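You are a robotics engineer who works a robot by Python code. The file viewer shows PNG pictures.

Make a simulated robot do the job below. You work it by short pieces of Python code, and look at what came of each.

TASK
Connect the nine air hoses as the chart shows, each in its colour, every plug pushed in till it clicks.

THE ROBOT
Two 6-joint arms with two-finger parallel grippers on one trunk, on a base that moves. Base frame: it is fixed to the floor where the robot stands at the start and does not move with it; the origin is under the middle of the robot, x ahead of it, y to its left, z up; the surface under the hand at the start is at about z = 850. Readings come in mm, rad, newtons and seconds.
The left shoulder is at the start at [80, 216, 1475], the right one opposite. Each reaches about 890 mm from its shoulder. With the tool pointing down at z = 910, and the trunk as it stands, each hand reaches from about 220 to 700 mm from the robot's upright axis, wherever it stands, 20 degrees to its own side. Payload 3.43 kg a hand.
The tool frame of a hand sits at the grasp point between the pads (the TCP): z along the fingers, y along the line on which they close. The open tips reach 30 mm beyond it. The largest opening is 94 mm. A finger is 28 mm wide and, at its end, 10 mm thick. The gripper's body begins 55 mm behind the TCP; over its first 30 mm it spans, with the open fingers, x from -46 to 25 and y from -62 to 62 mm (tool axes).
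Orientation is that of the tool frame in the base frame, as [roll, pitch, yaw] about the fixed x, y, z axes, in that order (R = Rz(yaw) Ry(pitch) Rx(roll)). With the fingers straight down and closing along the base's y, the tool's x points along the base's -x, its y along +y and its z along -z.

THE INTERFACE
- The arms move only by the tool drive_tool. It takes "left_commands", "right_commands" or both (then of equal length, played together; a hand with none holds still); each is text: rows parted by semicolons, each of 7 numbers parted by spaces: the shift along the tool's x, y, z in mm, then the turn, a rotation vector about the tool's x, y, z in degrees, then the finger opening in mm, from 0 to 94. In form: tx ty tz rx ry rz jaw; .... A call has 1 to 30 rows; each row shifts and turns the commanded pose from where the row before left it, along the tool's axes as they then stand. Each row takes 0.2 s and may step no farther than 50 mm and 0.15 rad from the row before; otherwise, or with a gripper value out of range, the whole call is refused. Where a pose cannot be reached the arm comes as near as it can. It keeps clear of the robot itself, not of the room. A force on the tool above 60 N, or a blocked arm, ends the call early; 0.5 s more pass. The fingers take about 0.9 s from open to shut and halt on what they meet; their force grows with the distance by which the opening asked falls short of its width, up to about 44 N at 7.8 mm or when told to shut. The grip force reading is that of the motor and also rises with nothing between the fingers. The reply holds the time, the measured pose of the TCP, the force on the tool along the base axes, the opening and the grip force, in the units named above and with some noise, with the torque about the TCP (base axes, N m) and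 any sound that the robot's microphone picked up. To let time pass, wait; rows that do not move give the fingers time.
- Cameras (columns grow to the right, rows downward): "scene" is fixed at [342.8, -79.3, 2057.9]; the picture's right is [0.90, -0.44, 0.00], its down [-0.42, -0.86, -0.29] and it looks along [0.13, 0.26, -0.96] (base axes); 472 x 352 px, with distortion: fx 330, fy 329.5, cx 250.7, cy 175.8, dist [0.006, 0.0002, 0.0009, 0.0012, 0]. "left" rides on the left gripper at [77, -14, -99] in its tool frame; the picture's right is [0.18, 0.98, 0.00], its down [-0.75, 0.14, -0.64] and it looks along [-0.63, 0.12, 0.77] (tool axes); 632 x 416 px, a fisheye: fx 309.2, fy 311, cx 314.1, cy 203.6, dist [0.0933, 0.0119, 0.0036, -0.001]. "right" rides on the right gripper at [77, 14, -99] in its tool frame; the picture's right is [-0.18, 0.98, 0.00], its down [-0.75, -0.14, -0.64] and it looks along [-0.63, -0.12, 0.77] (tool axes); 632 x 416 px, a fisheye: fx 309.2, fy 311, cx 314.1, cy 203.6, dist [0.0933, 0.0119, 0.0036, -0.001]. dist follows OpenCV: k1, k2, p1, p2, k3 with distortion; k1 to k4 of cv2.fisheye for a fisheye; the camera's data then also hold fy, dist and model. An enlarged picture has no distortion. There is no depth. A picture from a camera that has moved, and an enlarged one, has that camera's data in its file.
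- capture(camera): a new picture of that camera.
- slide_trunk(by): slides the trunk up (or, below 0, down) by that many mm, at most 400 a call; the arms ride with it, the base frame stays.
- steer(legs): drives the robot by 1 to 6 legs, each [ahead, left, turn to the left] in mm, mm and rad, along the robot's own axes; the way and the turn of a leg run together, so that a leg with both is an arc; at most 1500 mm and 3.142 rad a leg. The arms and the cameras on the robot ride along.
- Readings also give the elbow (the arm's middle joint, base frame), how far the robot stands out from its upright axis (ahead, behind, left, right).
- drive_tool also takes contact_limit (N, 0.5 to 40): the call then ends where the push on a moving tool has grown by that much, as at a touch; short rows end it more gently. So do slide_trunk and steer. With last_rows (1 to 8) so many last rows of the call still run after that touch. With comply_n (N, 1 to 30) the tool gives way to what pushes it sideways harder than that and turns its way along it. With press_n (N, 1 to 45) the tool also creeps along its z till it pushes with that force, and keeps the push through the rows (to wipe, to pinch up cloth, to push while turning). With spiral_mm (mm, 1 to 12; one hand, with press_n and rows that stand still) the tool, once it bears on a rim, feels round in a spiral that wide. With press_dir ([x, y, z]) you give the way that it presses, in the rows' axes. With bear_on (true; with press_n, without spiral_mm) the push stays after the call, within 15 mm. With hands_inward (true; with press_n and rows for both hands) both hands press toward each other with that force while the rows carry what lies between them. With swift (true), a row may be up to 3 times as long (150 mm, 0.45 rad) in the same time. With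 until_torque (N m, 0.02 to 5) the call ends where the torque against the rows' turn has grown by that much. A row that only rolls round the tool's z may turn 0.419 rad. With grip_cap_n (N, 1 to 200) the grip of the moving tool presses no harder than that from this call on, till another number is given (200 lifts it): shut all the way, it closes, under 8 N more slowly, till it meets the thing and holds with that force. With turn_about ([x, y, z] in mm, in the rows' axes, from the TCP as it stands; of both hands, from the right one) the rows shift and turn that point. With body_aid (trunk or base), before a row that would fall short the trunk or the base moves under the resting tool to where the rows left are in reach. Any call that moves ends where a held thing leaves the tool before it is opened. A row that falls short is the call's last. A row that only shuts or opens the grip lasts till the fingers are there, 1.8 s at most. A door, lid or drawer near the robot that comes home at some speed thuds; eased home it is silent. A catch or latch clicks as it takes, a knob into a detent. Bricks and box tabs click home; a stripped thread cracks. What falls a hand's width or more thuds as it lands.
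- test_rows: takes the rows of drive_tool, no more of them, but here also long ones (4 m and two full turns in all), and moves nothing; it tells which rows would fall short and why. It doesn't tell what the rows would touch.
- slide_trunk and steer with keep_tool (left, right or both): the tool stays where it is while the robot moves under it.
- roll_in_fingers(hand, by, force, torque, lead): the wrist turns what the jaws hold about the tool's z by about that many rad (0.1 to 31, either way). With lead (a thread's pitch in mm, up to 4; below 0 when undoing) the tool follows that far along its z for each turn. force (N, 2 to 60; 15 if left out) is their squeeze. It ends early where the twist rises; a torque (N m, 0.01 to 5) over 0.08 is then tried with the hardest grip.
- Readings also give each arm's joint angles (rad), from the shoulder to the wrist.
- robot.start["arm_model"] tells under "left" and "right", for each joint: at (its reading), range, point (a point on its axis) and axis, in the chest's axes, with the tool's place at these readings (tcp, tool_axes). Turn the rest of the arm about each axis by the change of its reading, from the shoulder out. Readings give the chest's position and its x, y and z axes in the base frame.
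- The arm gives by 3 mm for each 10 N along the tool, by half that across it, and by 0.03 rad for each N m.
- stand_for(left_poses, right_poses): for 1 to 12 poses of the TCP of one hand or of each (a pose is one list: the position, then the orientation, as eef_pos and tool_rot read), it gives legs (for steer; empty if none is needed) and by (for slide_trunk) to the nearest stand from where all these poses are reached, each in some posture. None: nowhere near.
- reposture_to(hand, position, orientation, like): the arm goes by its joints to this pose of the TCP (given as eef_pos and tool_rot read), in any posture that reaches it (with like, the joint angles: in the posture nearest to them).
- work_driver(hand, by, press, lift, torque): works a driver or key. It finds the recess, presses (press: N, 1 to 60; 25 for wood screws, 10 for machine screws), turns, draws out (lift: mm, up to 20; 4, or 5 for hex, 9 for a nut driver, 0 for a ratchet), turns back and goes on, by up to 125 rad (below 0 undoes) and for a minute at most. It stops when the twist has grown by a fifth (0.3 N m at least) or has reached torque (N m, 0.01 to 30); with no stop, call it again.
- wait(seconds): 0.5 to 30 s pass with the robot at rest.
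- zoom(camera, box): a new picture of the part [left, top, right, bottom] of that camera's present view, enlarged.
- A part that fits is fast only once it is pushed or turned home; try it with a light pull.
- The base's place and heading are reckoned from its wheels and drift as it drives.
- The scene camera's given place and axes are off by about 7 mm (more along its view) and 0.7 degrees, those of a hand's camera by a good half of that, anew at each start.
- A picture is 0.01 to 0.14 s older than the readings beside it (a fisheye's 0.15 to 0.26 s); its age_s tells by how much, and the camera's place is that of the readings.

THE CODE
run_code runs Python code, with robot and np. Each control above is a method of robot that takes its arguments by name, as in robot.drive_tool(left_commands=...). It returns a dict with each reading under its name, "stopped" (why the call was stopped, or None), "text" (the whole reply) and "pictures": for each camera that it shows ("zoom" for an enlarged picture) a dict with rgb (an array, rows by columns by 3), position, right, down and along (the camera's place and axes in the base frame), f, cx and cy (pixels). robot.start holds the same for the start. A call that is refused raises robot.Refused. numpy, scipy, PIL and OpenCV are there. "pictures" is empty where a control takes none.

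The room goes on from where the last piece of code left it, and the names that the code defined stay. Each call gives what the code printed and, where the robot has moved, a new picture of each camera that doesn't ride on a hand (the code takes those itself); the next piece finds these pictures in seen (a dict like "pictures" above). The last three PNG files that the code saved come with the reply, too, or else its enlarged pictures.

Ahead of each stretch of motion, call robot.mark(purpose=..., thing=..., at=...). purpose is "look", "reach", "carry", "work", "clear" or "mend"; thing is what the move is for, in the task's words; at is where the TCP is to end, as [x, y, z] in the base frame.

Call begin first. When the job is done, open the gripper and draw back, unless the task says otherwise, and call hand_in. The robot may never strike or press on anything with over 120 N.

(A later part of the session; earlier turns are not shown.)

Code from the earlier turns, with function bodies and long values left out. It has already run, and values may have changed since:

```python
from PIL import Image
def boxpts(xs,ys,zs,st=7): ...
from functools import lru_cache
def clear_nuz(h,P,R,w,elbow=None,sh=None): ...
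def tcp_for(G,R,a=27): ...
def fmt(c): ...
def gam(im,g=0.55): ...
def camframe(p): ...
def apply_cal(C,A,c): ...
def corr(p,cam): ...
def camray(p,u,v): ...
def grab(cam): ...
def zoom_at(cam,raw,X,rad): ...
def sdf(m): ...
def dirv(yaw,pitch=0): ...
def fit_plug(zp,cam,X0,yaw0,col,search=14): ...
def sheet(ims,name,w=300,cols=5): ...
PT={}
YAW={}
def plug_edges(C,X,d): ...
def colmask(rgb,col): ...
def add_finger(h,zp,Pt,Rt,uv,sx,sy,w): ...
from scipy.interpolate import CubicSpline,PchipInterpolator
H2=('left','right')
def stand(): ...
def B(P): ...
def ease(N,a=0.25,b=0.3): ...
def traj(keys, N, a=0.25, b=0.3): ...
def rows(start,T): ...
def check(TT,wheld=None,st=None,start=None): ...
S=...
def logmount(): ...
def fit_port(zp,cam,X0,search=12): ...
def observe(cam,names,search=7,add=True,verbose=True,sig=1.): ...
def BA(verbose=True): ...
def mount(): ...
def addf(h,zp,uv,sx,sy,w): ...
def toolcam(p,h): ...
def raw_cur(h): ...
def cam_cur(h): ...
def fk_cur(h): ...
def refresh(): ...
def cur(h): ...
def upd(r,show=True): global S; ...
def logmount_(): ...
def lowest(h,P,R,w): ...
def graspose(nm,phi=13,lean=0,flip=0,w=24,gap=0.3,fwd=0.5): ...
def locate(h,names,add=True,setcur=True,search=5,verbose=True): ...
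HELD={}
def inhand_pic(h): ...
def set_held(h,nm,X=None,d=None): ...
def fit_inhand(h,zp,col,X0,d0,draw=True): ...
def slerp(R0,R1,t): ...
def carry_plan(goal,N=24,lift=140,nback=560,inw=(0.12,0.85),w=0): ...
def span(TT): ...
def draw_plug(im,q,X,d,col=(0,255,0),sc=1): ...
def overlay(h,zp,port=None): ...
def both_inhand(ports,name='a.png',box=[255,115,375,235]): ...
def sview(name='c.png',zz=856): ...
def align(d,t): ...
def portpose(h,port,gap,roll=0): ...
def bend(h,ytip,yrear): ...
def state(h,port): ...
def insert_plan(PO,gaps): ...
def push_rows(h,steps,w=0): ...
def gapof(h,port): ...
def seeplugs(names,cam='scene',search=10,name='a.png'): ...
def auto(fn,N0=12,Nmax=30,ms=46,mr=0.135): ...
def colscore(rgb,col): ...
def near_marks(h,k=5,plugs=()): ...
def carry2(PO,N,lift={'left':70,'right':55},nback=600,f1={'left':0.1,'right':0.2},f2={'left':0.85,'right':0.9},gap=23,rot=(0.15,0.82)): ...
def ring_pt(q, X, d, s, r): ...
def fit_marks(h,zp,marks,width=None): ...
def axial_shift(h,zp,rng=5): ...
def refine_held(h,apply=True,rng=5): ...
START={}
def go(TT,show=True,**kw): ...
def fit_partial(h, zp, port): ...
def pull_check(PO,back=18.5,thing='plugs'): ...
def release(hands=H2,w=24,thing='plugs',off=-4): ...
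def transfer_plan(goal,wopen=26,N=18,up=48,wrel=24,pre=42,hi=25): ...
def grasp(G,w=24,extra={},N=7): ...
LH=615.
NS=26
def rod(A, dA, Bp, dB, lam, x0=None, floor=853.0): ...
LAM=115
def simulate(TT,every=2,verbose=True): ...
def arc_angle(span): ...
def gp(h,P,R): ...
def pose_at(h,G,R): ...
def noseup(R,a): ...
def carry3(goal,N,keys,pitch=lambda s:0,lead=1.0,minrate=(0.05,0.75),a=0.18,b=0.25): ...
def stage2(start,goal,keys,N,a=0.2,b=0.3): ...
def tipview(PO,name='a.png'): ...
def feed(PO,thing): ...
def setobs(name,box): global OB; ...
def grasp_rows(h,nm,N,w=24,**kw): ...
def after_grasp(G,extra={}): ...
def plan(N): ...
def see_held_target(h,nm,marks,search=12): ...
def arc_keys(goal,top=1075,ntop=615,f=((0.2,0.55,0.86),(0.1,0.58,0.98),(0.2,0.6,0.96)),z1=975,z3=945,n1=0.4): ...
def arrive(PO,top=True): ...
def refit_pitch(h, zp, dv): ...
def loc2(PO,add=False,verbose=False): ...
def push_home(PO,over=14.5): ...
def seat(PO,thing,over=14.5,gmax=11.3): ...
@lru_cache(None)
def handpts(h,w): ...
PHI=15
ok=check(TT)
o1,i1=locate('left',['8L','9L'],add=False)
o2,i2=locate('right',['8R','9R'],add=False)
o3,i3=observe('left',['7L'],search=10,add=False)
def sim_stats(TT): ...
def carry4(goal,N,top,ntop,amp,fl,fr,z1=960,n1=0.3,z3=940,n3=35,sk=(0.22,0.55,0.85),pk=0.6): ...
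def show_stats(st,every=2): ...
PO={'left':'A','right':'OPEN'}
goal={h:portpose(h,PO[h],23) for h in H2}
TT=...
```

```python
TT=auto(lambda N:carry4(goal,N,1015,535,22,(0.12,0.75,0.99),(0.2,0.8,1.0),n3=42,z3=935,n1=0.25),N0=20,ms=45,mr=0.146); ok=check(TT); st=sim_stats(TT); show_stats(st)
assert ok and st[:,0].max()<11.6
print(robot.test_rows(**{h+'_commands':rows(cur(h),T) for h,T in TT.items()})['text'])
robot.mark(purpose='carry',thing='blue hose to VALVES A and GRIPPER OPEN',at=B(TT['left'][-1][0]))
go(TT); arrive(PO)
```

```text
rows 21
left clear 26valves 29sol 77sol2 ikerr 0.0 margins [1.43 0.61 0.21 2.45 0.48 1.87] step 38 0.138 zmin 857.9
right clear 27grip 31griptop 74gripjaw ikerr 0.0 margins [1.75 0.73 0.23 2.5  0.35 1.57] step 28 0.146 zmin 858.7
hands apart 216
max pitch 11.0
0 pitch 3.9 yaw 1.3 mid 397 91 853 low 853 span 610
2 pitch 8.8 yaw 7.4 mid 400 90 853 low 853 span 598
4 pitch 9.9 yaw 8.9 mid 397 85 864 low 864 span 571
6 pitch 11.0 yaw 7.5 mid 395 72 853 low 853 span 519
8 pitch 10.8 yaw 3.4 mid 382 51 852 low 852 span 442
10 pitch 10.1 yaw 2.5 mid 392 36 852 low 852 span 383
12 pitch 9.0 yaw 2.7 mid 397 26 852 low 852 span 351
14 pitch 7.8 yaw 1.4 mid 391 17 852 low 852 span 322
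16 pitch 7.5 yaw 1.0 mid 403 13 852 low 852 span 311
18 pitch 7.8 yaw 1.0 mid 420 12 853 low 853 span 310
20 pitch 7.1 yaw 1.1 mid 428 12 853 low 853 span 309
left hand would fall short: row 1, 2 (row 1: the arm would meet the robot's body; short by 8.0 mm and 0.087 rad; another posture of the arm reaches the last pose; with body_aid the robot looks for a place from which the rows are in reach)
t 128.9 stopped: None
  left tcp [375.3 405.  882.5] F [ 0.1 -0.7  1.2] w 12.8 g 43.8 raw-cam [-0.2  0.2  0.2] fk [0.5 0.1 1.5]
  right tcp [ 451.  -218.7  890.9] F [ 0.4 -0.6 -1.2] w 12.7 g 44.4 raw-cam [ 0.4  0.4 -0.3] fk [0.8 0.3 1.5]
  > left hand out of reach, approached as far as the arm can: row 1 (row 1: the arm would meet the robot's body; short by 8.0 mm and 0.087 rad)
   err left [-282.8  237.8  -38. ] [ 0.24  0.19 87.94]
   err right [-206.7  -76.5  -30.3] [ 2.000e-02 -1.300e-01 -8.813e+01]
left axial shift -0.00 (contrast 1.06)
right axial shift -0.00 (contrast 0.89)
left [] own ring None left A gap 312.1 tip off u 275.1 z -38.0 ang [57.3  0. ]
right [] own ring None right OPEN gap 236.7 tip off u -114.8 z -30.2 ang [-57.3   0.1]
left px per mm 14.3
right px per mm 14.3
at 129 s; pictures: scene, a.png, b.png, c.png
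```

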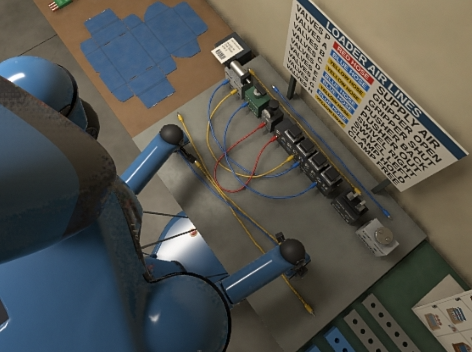

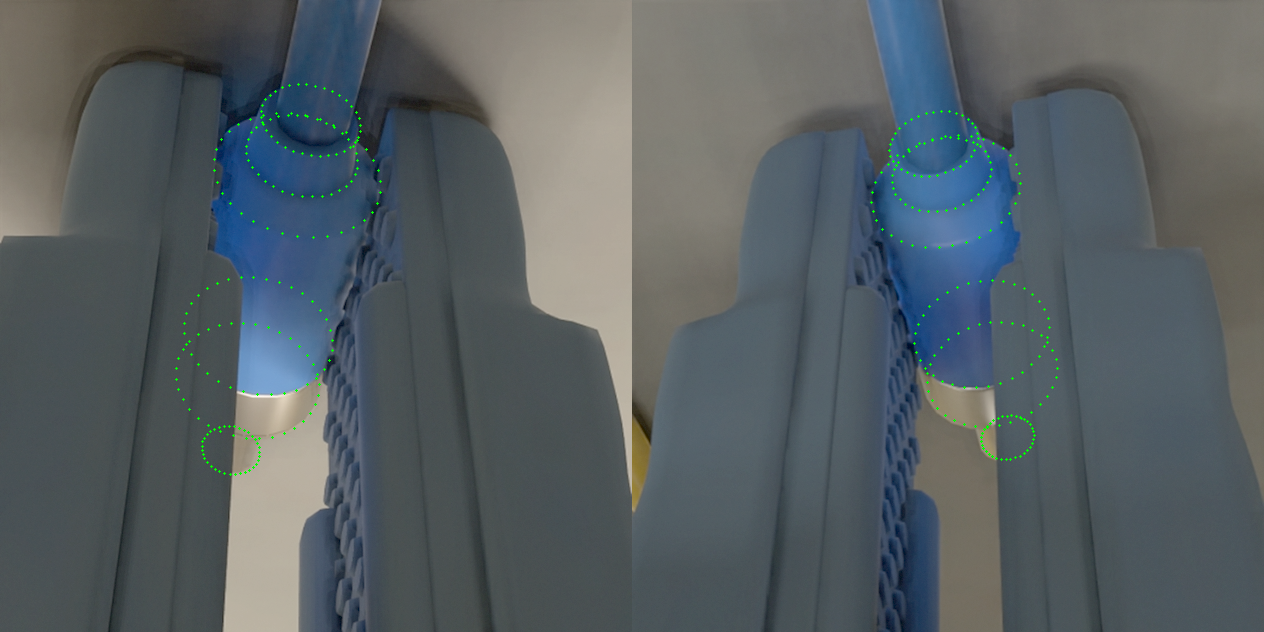

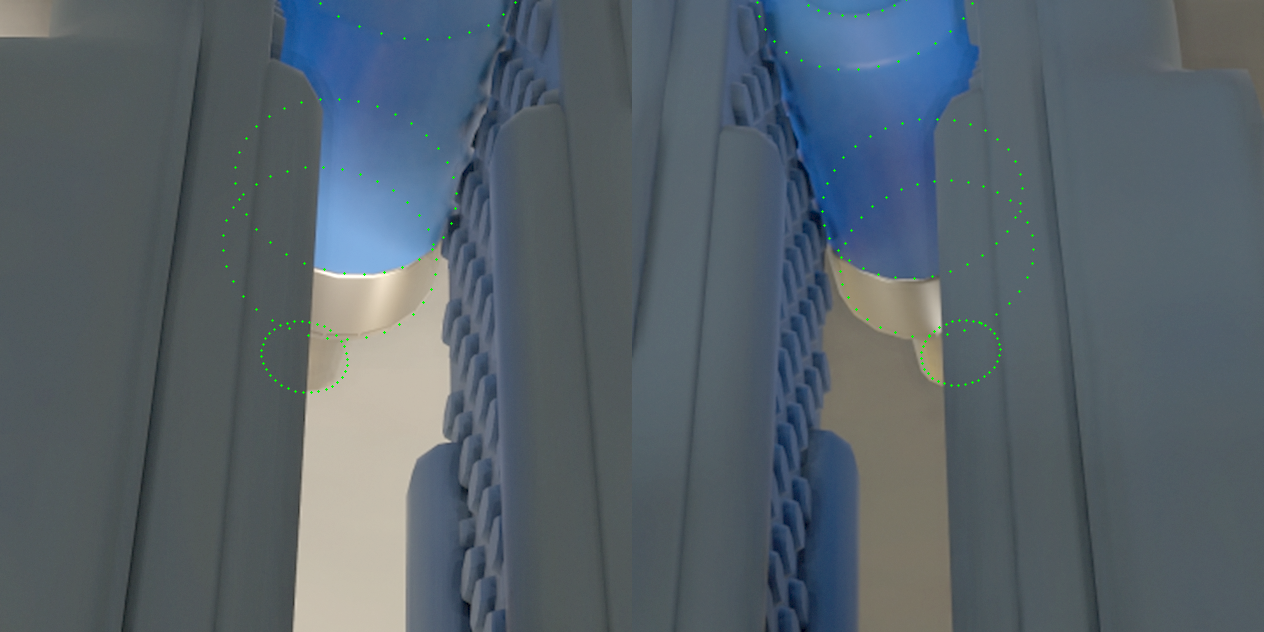

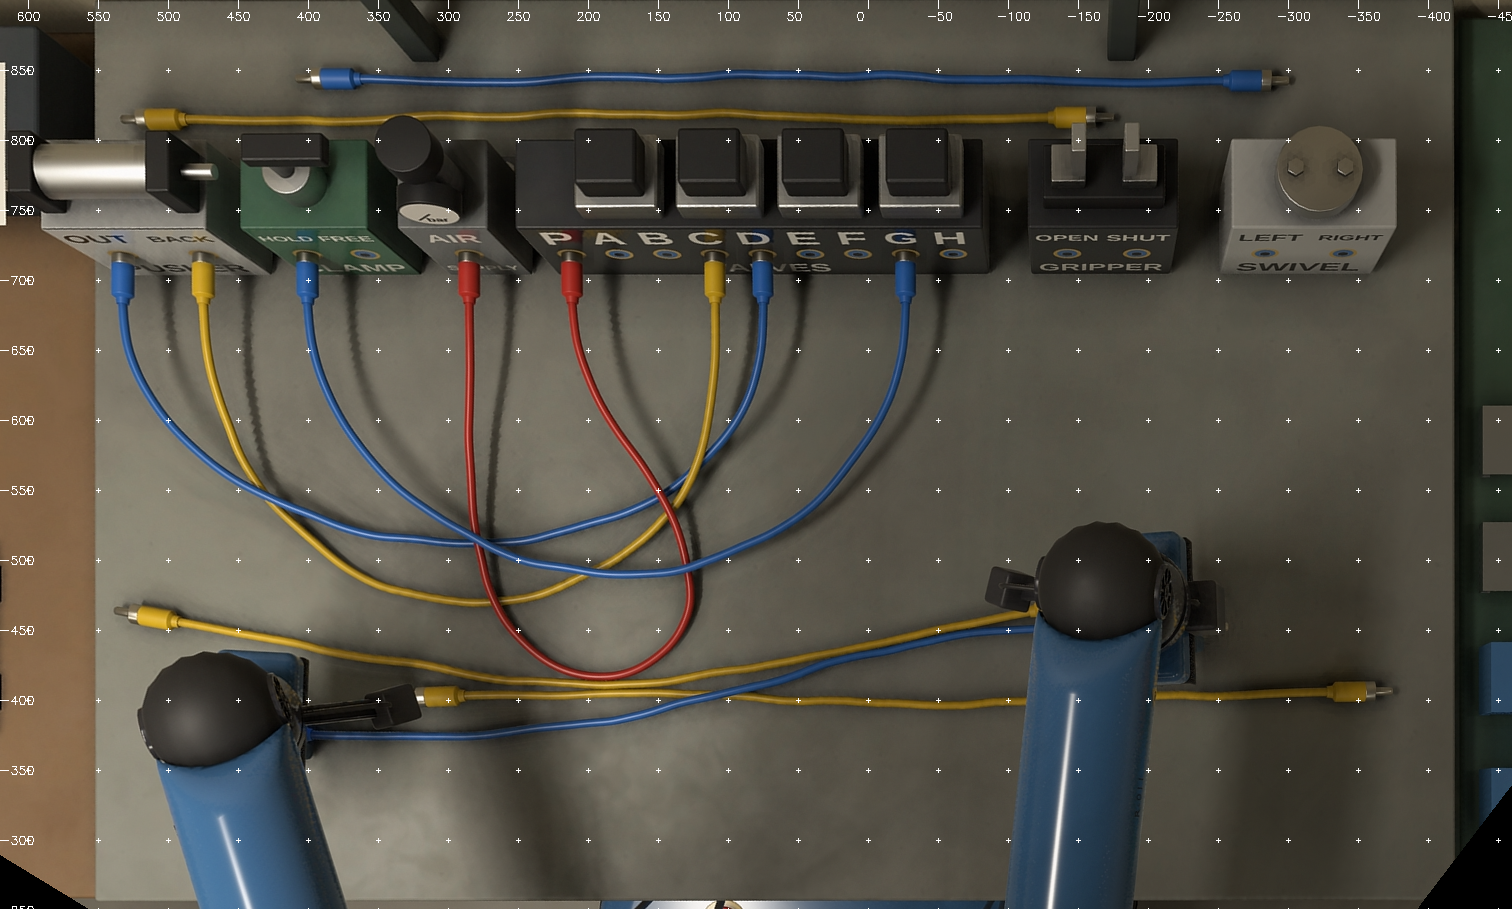

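```python
def reach_ok(TT,show=True):
    t=robot.test_rows(**{h+'_commands':rows(START.get(h,cur(h)),T) for h,T in TT.items()})['text']
    if show: print(t[:300])
    return t.startswith('every row')
def carry4(goal,N,top,ntop,amp,fl,fr,z1=960,n1=0.3,z3=940,n3=35,sk=(0.22,0.55,0.85),pk=0.6,minrate=(0.05,0.75)):
    keys={}
    for h,ff in(('left',fl),('right',fr)):
        G0=gp(h,*cur(h)); G1=gp(h,*goal[h]); u=lambda x:G0[1]+x*(G1[1]-G0[1]); nn1=n1[h] if isinstance(n1,dict) else n1
        keys[h]=[(sk[0],(G0[0]+nn1*(ntop-G0[0]),u(ff[0]),max(z1,G0[2]+60))),(sk[1],(ntop,u(ff[1]),top)),(sk[2],(G1[0]-n3,u(ff[2]),z3))]
    pf=PchipInterpolator([0,0.06,pk-0.25,pk,0.85,0.98,1],np.array([0,0,0.65,1,0.42,0,0])*amp)
    return carry3(goal,N,keys,pitch=lambda s:float(pf(s)),a=0.15,b=0.22,minrate=minrate)
for n1 in(0.45,0.6):
    TT=auto(lambda N:carry4(goal,N,1020,548,24,(0.1,0.72,0.99),(0.2,0.8,1.0),n3=42,z3=935,n1={'left':n1,'right':0.25}),N0=20,ms=45,mr=0.146); ok=check(TT) and reach_ok(TT)
    if ok: break
st=sim_stats(TT); show_stats(st)
```

```text
rows 20
left clear 26valves 29sol 77sol2 ikerr 0.0 margins [1.45 0.67 0.26 2.43 0.44 1.89] step 37 0.142 zmin 858.8
right clear 27grip 31griptop 74gripjaw ikerr 0.0 margins [1.74 0.75 0.25 2.49 0.38 1.69] step 27 0.142 zmin 866.4
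hands apart 216
left hand would fall short: row 1 (row 1: the arm would meet the robot's body; short by 10.0 mm and 0.105 rad; another posture of the arm reaches the last pose; with body_aid the robot looks for a place from which the rows are in reach)
rows 20
left clear 26valves 29sol 77sol2 ikerr 0.0 margins [1.46 0.68 0.27 2.44 0.41 1.89] step 40 0.142 zmin 858.8
right clear 27grip 31griptop 74gripjaw ikerr 0.0 margins [1.74 0.75 0.24 2.5  0.38 1.7 ] step 27 0.142 zmin 866.4
hands apart 216
every row is in reach
max pitch 10.9
0 pitch 5.0 yaw 1.0 mid 387 90 853 low 853 span 609
2 pitch 9.0 yaw 6.2 mid 417 91 853 low 853 span 594
4 pitch 9.2 yaw 8.0 mid 429 89 867 low 867 span 569
6 pitch 10.7 yaw 7.3 mid 430 75 854 low 854 span 512
8 pitch 10.6 yaw 3.6 mid 414 53 852 low 852 span 434
10 pitch 9.9 yaw 2.8 mid 416 36 852 low 852 span 381
12 pitch 8.3 yaw 2.2 mid 404 23 852 low 852 span 344
14 pitch 7.4 yaw 1.1 mid 395 15 852 low 852 span 316
16 pitch 7.7 yaw 1.0 mid 410 13 853 low 853 span 310
18 pitch 7.4 yaw 1.0 mid 425 12 853 low 853 span 309
19 pitch 7.1 yaw 1.1 mid 428 12 853 low 853 span 309
at 129 s; pictures: scene
```

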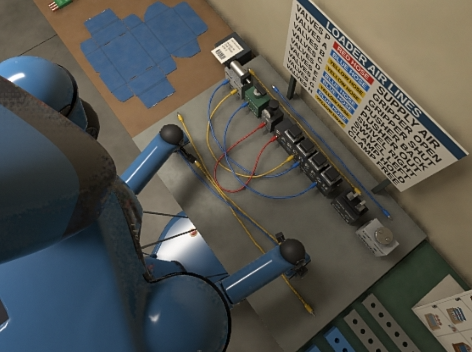

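```python
print(rows(cur('left'),TT['left'][:3]))
robot.mark(purpose='carry',thing='blue hose to VALVES A and GRIPPER OPEN',at=B(TT['left'][-1][0]))
go(TT); arrive(PO)
```

```text
-2.496 -8.029 -8.628 1.810 -0.015 6.691 0.0; -7.545 -21.892 -21.881 1.826 -0.015 6.750 0.0; -9.455 -28.003 -27.176 1.896 -1.006 6.775 0.0
t 133.1 stopped: None
  left tcp [656.4 166.7 921.5] F [-0.4 -0.7 -0.5] w 12.8 g 43.9 raw-cam [1.6 0.6 0.6] fk [0.9 0.2 1.2]
  right tcp [ 657.7 -141.9  922.3] F [ 0.9 -0.1 -0.3] w 12.7 g 43.9 raw-cam [-0.3 -0.3  0.6] fk [-0.2 -0.5  0.6]
   err left [-1.7 -0.4  1. ] [ 0.13 -0.23 -0.05]
   err right [-0.   0.4  1.1] [ 0.28 -0.04 -0.08]
left axial shift -0.20 (contrast 1.03)
right axial shift 0.05 (contrast 0.99)
left ['E', 'F', 'FREE'] own ring (array([-0.15, -0.22]), 33) left A gap 24.8 tip off u -0.2 z 2.5 ang [0.  0.2]
right ['H', 'LEFT', 'F', 'E'] own ring (array([ 0.28, -0.03]), 33) right OPEN gap 24.4 tip off u 1.0 z 1.7 ang [0. 0.]
left px per mm 14.3
right px per mm 14.3
at 133 s; pictures: scene, a.png, b.png, c.png
```

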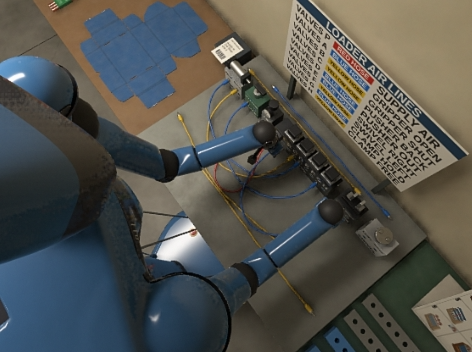

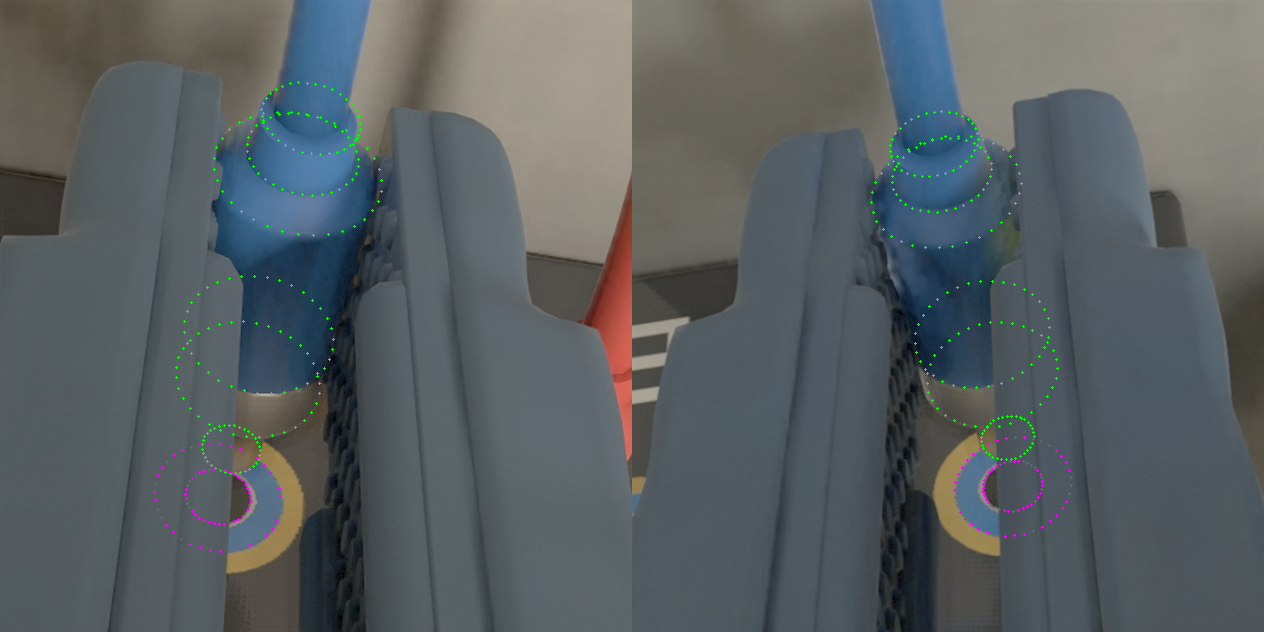

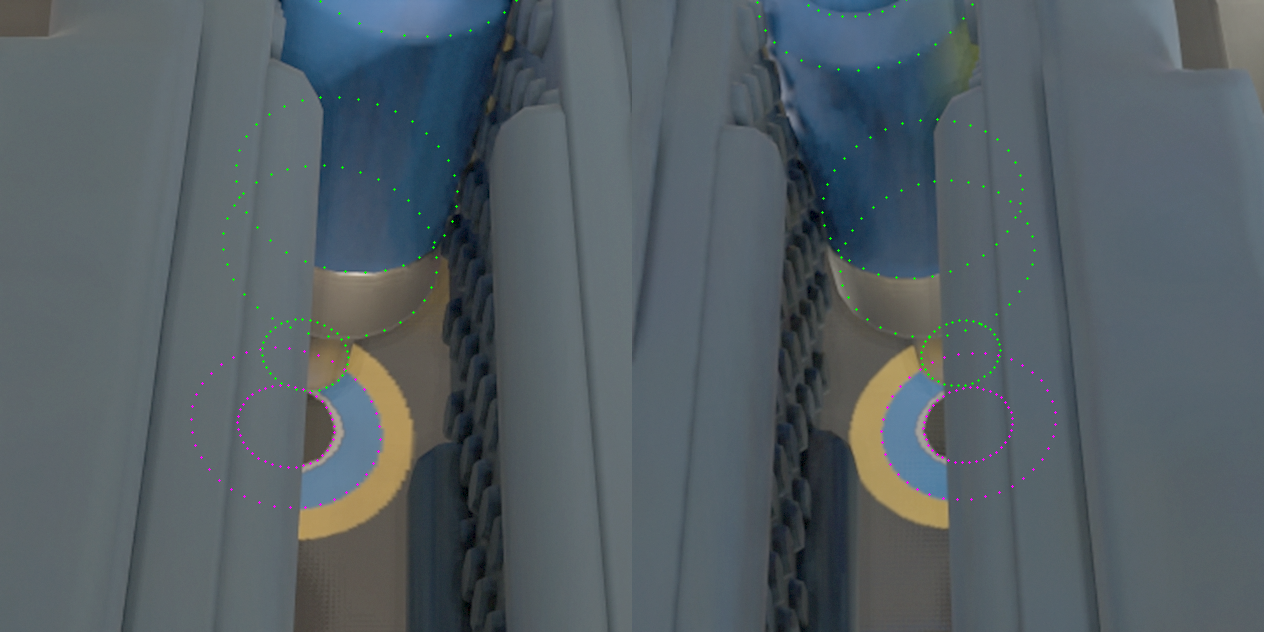

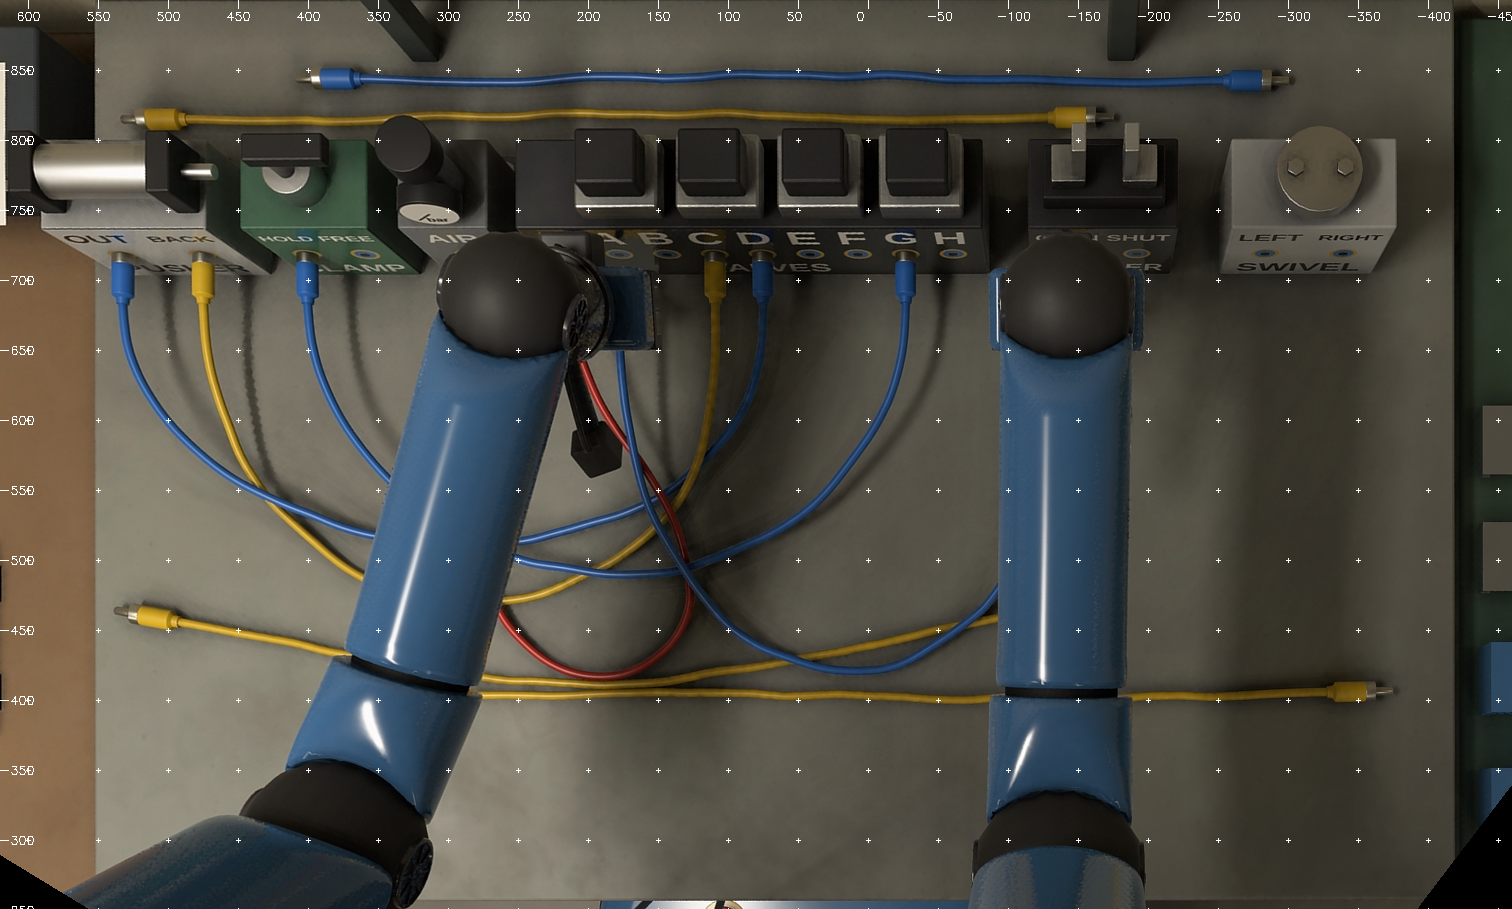

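```python
import inspect
bend('left',0.2,0); bend('right',-0.3,0)
loc2(PO)
r=feed(PO,'push the blue plugs into VALVES A and GRIPPER OPEN'); print(r['stopped'])
```

```text
left ['E', 'F', 'FREE'] own ring (array([-0.15, -0.22]), 33) left A gap 24.8 tip off u -0.0 z 2.5 ang [0.3 0.2]
right ['H', 'LEFT', 'F', 'E'] own ring (array([ 0.29, -0.03]), 33) right OPEN gap 24.4 tip off u 0.7 z 1.7 ang [-0.3  0. ]
left clear 7valves 12sol2 61sol2 ikerr 0.0 margins [1.57 1.34 1.09 2.79 0.6  2.7 ] step 5 0.005 zmin 887.9
right clear 8grip 13griptop 56gripjaw ikerr 0.0 margins [1.86 1.29 1.02 2.86 0.6  2.98] step 4 0.009 zmin 888.6
hands apart 215
t 134.8 stopped: stopped in row 6 (left hand): the force on the tool changed by as much as was asked; the commanded pose now lies on the row's line, as far along as the tool got
  left tcp [667.7 166.2 918.9] F [ 0.1  0.4 -0.4] w 12.8 g 44.0 raw-cam [-0.2  0.2 -0.1] fk [0.8 0.6 1.1]
  right tcp [ 670.2 -141.5  920. ] F [-0.1  0.3 -0.2] w 12.7 g 44.0 raw-cam [-0.1  0.6 -1.3] fk [-0.6 -1.3  1.2]
  > stopped in row 6 (left hand): the force on the tool changed by as much as was asked; the commanded pose now lies on the row's line, as far along as the tool got
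   err left [-9.7 -0.9 -1.6] [ 0.18 -0.28  0.17]
   err right [-6.5  0.7 -1.2] [-0.12  0.19  0.05]
left ['E', 'F', 'FREE'] own ring (array([-0.05, -0.13]), 33) left A gap 12.8 tip off u -0.5 z -1.0 ang [0.2 0.3]
right ['SHUT', 'H', 'LEFT', 'F', 'E'] own ring (array([ 0.29, -0.03]), 28) right OPEN gap 11.6 tip off u -0.2 z -1.5 ang [ 0.1 -0.2]
stopped in row 6 (left hand): the force on the tool changed by as much as was asked; the commanded pose now lies on the row's line, as far along as the tool got
at 135 s; pictures: scene, a.png
```

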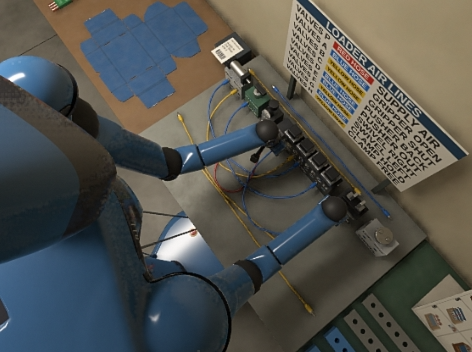

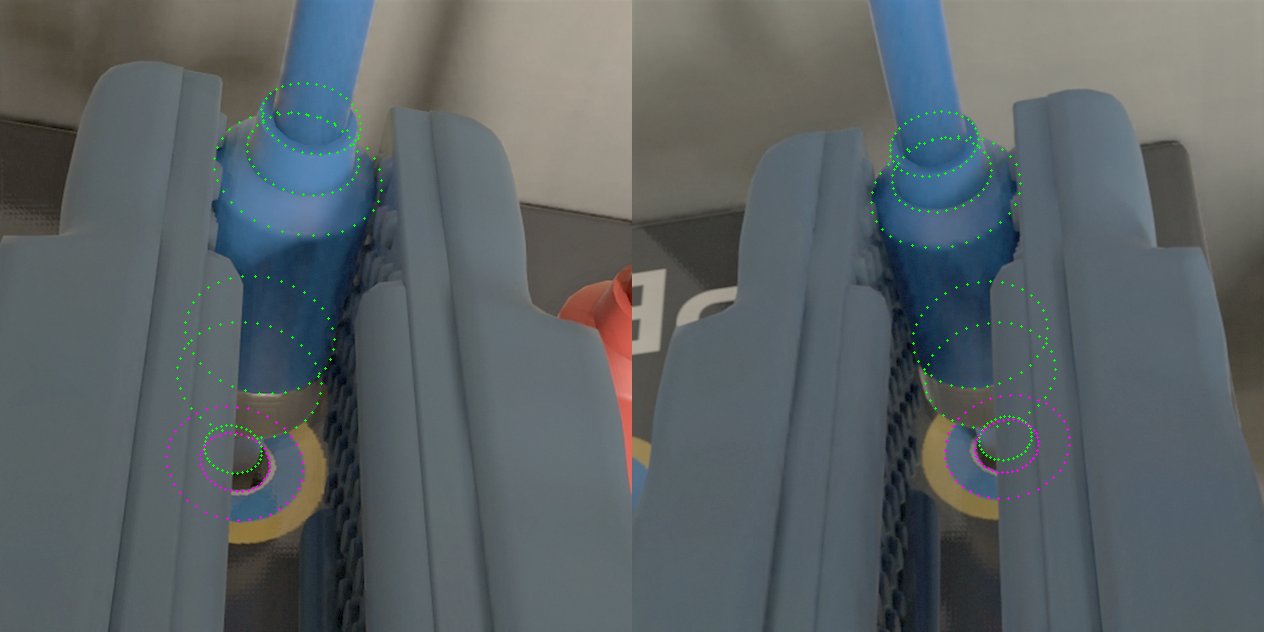

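```python
print(r['text'])
tipview(PO,'b.png')
```

```text
clock: 134.8
left_eef_pos: [621.9, 294.0, 918.8]
left_tool_rot: [3.138, 0.267, -2.945]
left_ft_force: [0.0, 0.4, -0.4]
left_wrist_torque: [-0.01, -0.02, 0.03]
left_gripper_width: 12.8
left_grip_force: 44.0
left_joint angles: [-0.295, 0.208, 0.0, 1.443, -0.082, -1.396, 0.304]
left_elbow: [250.6, 317.3, 1129.2]
right_eef_pos: [684.7, -6.8, 918.7]
right_tool_rot: [-3.139, 0.263, -2.935]
right_ft_force: [-0.2, 0.3, -0.2]
right_wrist_torque: [0.0, -0.01, -0.01]
right_gripper_width: 12.7
right_grip_force: 44.0
right_joint angles: [0.007, 0.164, 0.0, 1.506, 0.003, -1.407, -0.021]
right_elbow: [317.8, -77.6, 1124.7]
left joints allow a turn about the tool's z of: [3.316, -2.618]
right joints allow a turn about the tool's z of: [2.967, -2.967]
trunk travel left (down, up): [-806.0, 34.0]
robot x, y, heading: [106.4, 100.0, 0.191]
stands out: [577.0, 377.0, 380.0, 382.0]
chest position: [104.3, 100.6, 1475.7]
chest axes: [[0.9815, 0.1913, 0.0002], [-0.1913, 0.9815, 0.0], [-0.0002, 0.0, 1.0]]
stopped in row 6 (left hand): the force on the tool changed by as much as was asked; the commanded pose now lies on the row's line, as far along as the tool got
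left px per mm 14.3
right px per mm 14.3
at 135 s; pictures: b.png
```

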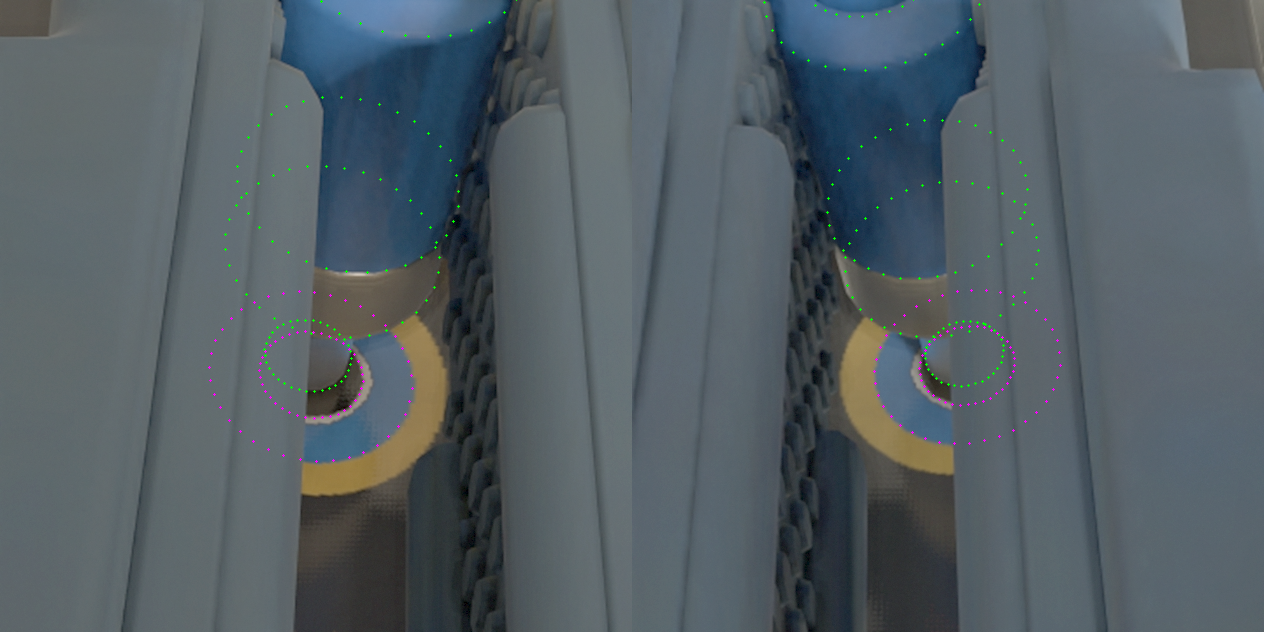

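```python
TT={h:[(portpose(h,PO[h],g)[0]+np.array([0,0,0.4]),portpose(h,PO[h],g)[1],0) for g in gs] for h,gs in (('left',[13,11,8,5]),('right',[11.5,10,8,5]))}
check(TT)
r=go(TT,contact_limit=5); loc2(PO); both_inhand(PO,'a.png')
```

```text
left clear 8valves 13sol2 62sol2 ikerr 0.0 margins [1.58 1.36 1.12 2.79 0.6  2.71] step 3 0.006 zmin 888.3
right clear 9grip 14griptop 58gripjaw ikerr 0.0 margins [1.86 1.31 1.05 2.86 0.6  2.98] step 3 0.004 zmin 889.0
hands apart 215
t 136.4 stopped: stopped in row 4 (left hand): the force on the tool changed by as much as was asked; the commanded pose now lies on the row's line, as far along as the tool got
  left tcp [672.4 168.4 920.6] F [-0.5 -0.   0.8] w 12.8 g 44.4 raw-cam [-0.2 -0.8  0.2] fk [ 1.3 -1.   1.6]
  right tcp [ 672.9 -141.9  920.9] F [-1.7  0.  -1.1] w 12.7 g 43.5 raw-cam [ 0.2 -1.4 -0.9] fk [-0.9 -0.9  0.9]
  > stopped in row 4 (left hand): the force on the tool changed by as much as was asked; the commanded pose now lies on the row's line, as far along as the tool got
   err left [-4.   1.2 -0.3] [-0.17  0.41 -0.11]
   err right [-2.8  0.3 -0.7] [-0.01  0.28 -0.08]
left ['E', 'F', 'FREE'] own ring (array([ 0.25, -0.34]), 25) left A gap 8.2 tip off u 0.1 z 0.5 ang [-0.  -0.4]
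right ['SHUT', 'H', 'LEFT', 'F', 'E'] own ring (array([ 0.25, -0.12]), 25) right OPEN gap 8.7 tip off u -0.1 z -0.2 ang [ 0.  -0.3]
at 136 s; pictures: scene, a.png
```

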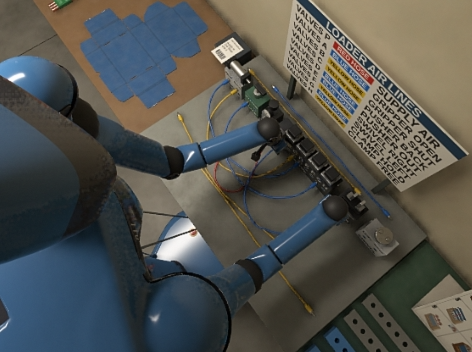

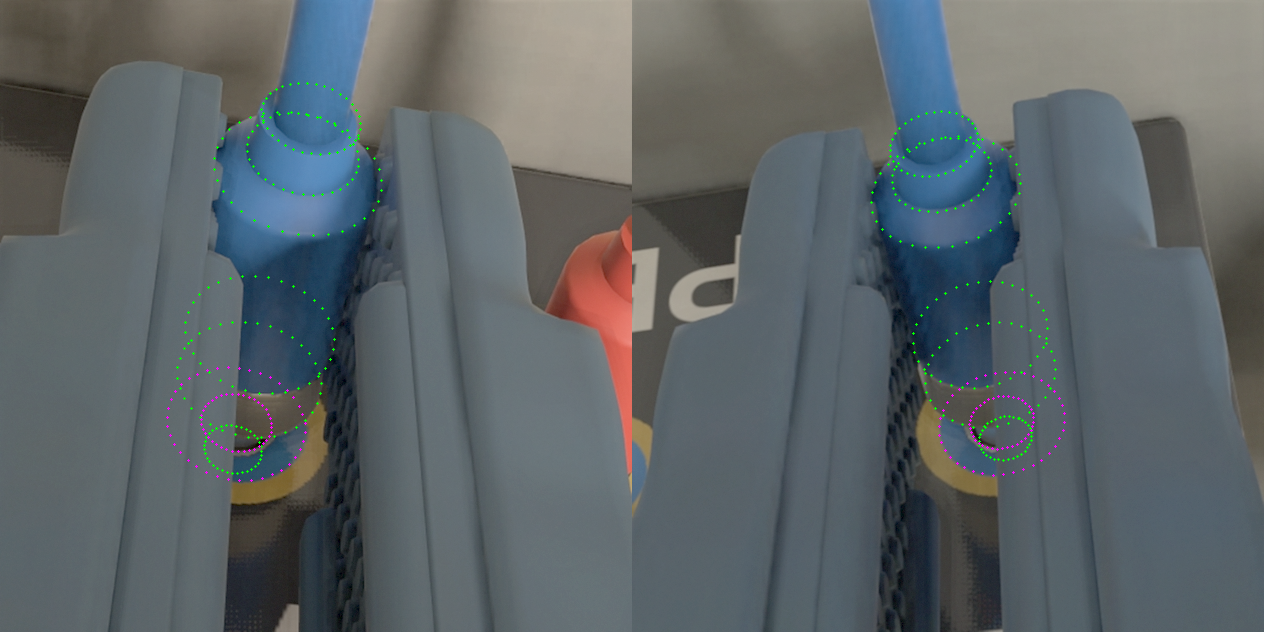

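```python
ok=seat(PO,'blue plugs'); print(ok)
```

```text
t 138.3 stopped: None
  left tcp [681.2 167.1 920.7] F [-22.3   0.1  -0.7] w 12.8 g 43.7 raw-cam [0.3 0.1 0.1] fk [1.6 0.6 0.9]
  right tcp [ 681.6 -142.4  921.9] F [-22.8  -0.8  -1.8] w 12.7 g 44.0 raw-cam [ 0.  -0.2 -0.4] fk [ 0.9 -0.6 -0.7]
  > left_mean force: [-21.19, -4.73, 0.01]
  > right_mean force: [-21.79, -5.21, -1.49]
  > heard: snap, snap
   err left [-14.8  -0.4  -0.5] [ 0.17  1.18 -0.06]
   err right [-13.7  -0.2   0.7] [-0.01  0.73 -0.06]
left ['E', 'F', 'FREE'] own ring None left A gap 0.4 tip off u 0.1 z -0.1 ang [-0.1 -1.6]
right ['SHUT', 'H', 'LEFT', 'F', 'E'] own ring None right OPEN gap -0.5 tip off u 0.1 z -0.3 ang [-0. -1.]
snaps 2
t 139.6 stopped: None
  left tcp [681.1 167.8 920.6] F [ 5.6 -0.4 -0.2] w 12.8 g 44.1 raw-cam [ 0.3 -0.9 -0.2] fk [-1.1 -0.2  0.6]
  right tcp [ 680.2 -142.1  920.9] F [ 4.  -0.4 -0.4] w 12.7 g 43.8 raw-cam [ 0.6 -0.4 -0.1] fk [ 0.6 -0.5  0.7]
  > left_mean force: [5.58, 1.04, -0.37]
  > right_mean force: [3.05, -0.31, -1.63]
   err left [17.9  0.5 -0.8] [-0.17 -1.61  0.06]
   err right [17.1 -0.1 -0.6] [ 0.   -1.38 -0.  ]
left ['E', 'F', 'FREE'] own ring None left A gap 0.4 tip off u 0.3 z 0.2 ang [-0.  0.]
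right ['SHUT', 'H', 'LEFT', 'F', 'E'] own ring None right OPEN gap -0.4 tip off u 0.0 z -0.1 ang [-0.   0.4]
{'left': np.float64(5.675613784702319), 'right': np.float64(2.930131403851989)}
True
at 140 s; pictures: scene, a.png
```

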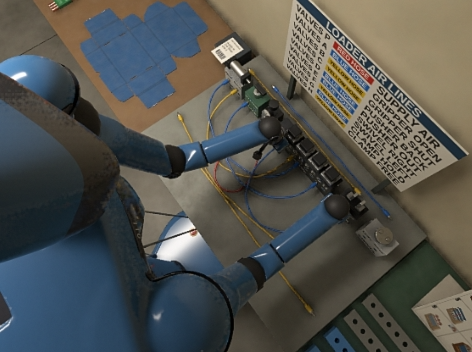

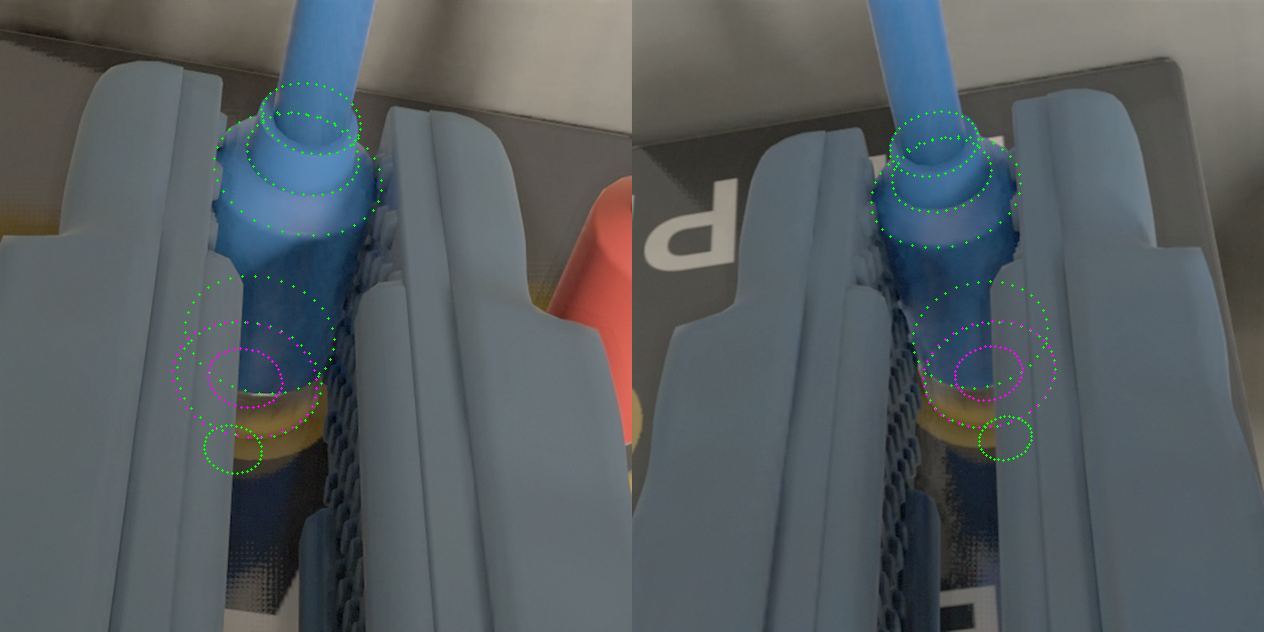

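```python
sview()
```

```text
at 140 s; pictures: c.png
```

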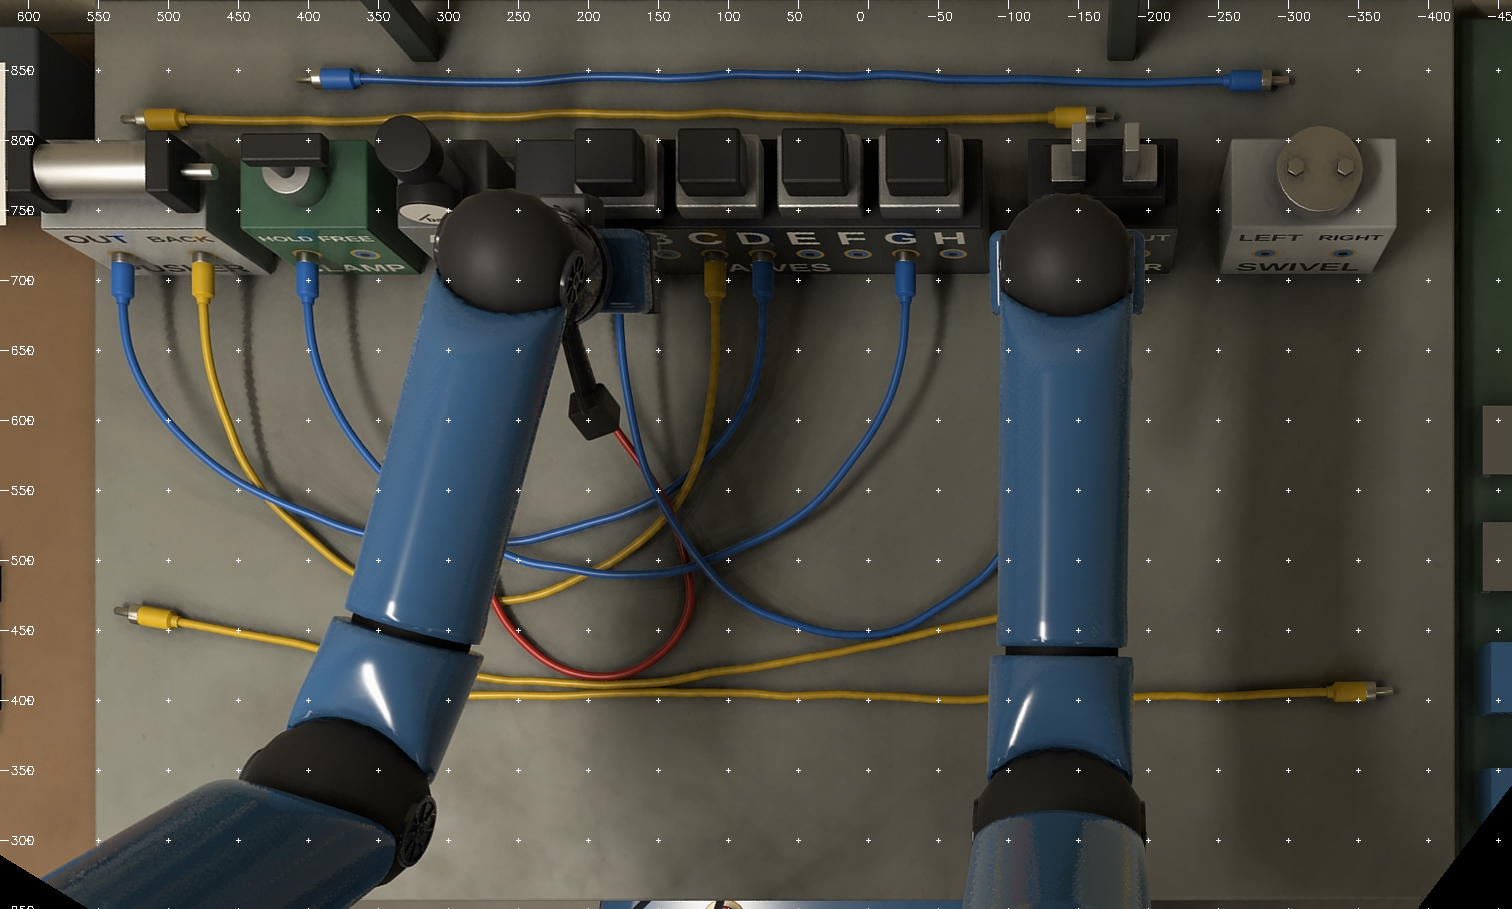

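```python
release(thing='blue plugs')
seeplugs(['7L'],name=None)
print(PT['7L'],np.degrees(YAW['7L']),PT['7R'],np.degrees(YAW['7R']))
goal={'left':graspose('7L',phi=PHI,gap=0.1),'right':graspose('7R',phi=PHI,gap=0.1)}
TT=auto(lambda N:transfer_plan(goal,N)); print(check(TT),reach_ok(TT))
for h in H2: print(h,np.array([t[0] for t in TT[h]]).round(0).tolist())
```

```text
t 141.3 stopped: None
  left tcp [679.9 167.3 920.6] F [-0.8  0.4  0.6] w 23.7 g 0.2 raw-cam [-0.1  0.3 -0.1] fk [ 0.1  0.6 -0.5]
  right tcp [ 679.9 -143.   922. ] F [ 0.3 -0.1 -0.7] w 23.6 g 0.0 raw-cam [ 0.6  0.2 -0.6] fk [ 0.3  0.4 -1.3]
  > left_mean force: [-0.04, -0.05, -0.36]
  > right_mean force: [1.25, 0.79, -1.16]
scene 7L [459.  507.2 857.1] d [1. 2. 0.] yaw 79.8 e 0.18 
[458.99022207 507.19093492 857.1       ] 79.81454147612901 [ 466.15795468 -130.9737671   857.1       ] -79.7457473132344
rows 12
left clear 7valves 13sol2 67sol2 ikerr 0.0 margins [1.33 0.93 0.49 2.66 0.32 2.16] step 42 0.11 zmin 890.7
right clear 7grip 15grip 61gripjaw ikerr 0.0 margins [1.56 0.89 0.48 2.59 0.19 1.36] step 24 0.111 zmin 890.7
hands apart 208
every row is in reach
True True
left [[677.0, 167.0, 930.0], [670.0, 167.0, 953.0], [659.0, 167.0, 967.0], [645.0, 177.0, 970.0], [628.0, 202.0, 973.0], [609.0, 235.0, 975.0], [589.0, 273.0, 976.0], [570.0, 309.0, 977.0], [552.0, 338.0, 977.0], [531.0, 370.0, 976.0], [508.0, 404.0, 973.0], [487.0, 436.0, 969.0], [469.0, 463.0, 964.0], [458.0, 481.0, 958.0], [455.0, 488.0, 950.0], [455.0, 490.0, 938.0], [456.0, 490.0, 927.0], [456.0, 490.0, 923.0]]
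right [[677.0, -143.0, 932.0], [669.0, -143.0, 954.0], [659.0, -143.0, 968.0], [645.0, -142.0, 972.0], [629.0, -140.0, 974.0], [610.0, -137.0, 976.0], [591.0, -134.0, 977.0], [573.0, -131.0, 978.0], [555.0, -128.0, 978.0], [535.0, -124.0, 977.0], [513.0, -120.0, 974.0], [493.0, -116.0, 970.0], [476.0, -113.0, 964.0], [465.0, -111.0, 958.0], [462.0, -111.0, 950.0], [463.0, -112.0, 938.0], [463.0, -113.0, 927.0], [463.0, -114.0, 923.0]]
at 141 s; pictures: scene, 1712_zoom.png
```

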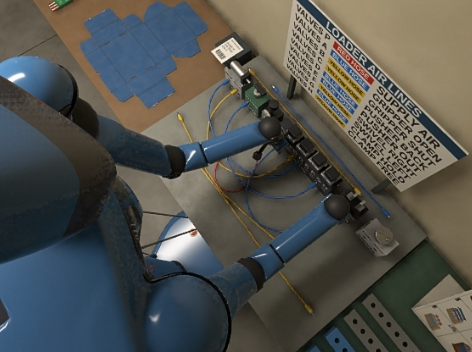

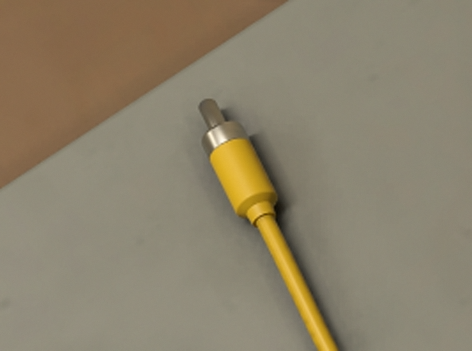

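```python
TT=auto(lambda N:transfer_plan(goal,N=N))
if check(TT) and reach_ok(TT):
    robot.mark(purpose='reach',thing='plugs of a yellow hose',at=B(goal['left'][0]))
    go(TT); ims=[]
    for h,nm in (('left','7L'),('right','7R')):
        mk=near_marks(h,5); print(h,mk)
        ob,im=see_held_target(h,nm,mk); ims+=im
    sheet(ims,'a.png')
    Image.fromarray(np.hstack([grab(h)['rgb'] for h in H2])).save('b.png')
```

```text
rows 17
left clear 8valves 13sol2 68sol2 ikerr 0.0 margins [1.33 0.93 0.49 2.66 0.32 2.16] step 45 0.117 zmin 890.7
right clear 7grip 15grip 62gripjaw ikerr 0.0 margins [1.56 0.9  0.48 2.59 0.19 1.36] step 25 0.117 zmin 890.7
hands apart 209
every row is in reach
t 145.2 stopped: None
  left tcp [457.9 491.  924.6] F [-0.4  0.3 -0.5] w 25.5 g 0.1 raw-cam [ 0.5 -0.5  0.7] fk [-0.1  0.1 -1.2]
  right tcp [ 464.4 -113.5  922.6] F [ 0.5 -0.3 -0.6] w 25.7 g 0.1 raw-cam [0.2 0.1 0.6] fk [ 0.3  0.6 -0.4]
   err left [1.9 0.8 1.3] [-0.05  0.46 -0.17]
   err right [ 1.3  0.6 -0.7] [-0.23  0.29  0.26]
left []
left 7L [458.4 507.3 857.1] d [-0.6  0.1  0. ] yaw 79.7 e 0.16 
7L [458.6 507.3 857.2] 79.7
right ['SHUT', 'LEFT', 'RIGHT']
right 7R [ 466.4 -130.   857.1] d [0.3 1.  0. ] yaw -79.5 e 0.11 
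7R [ 466.5 -130.4  857.2] -79.5
at 145 s; pictures: scene, a.png, b.png
```

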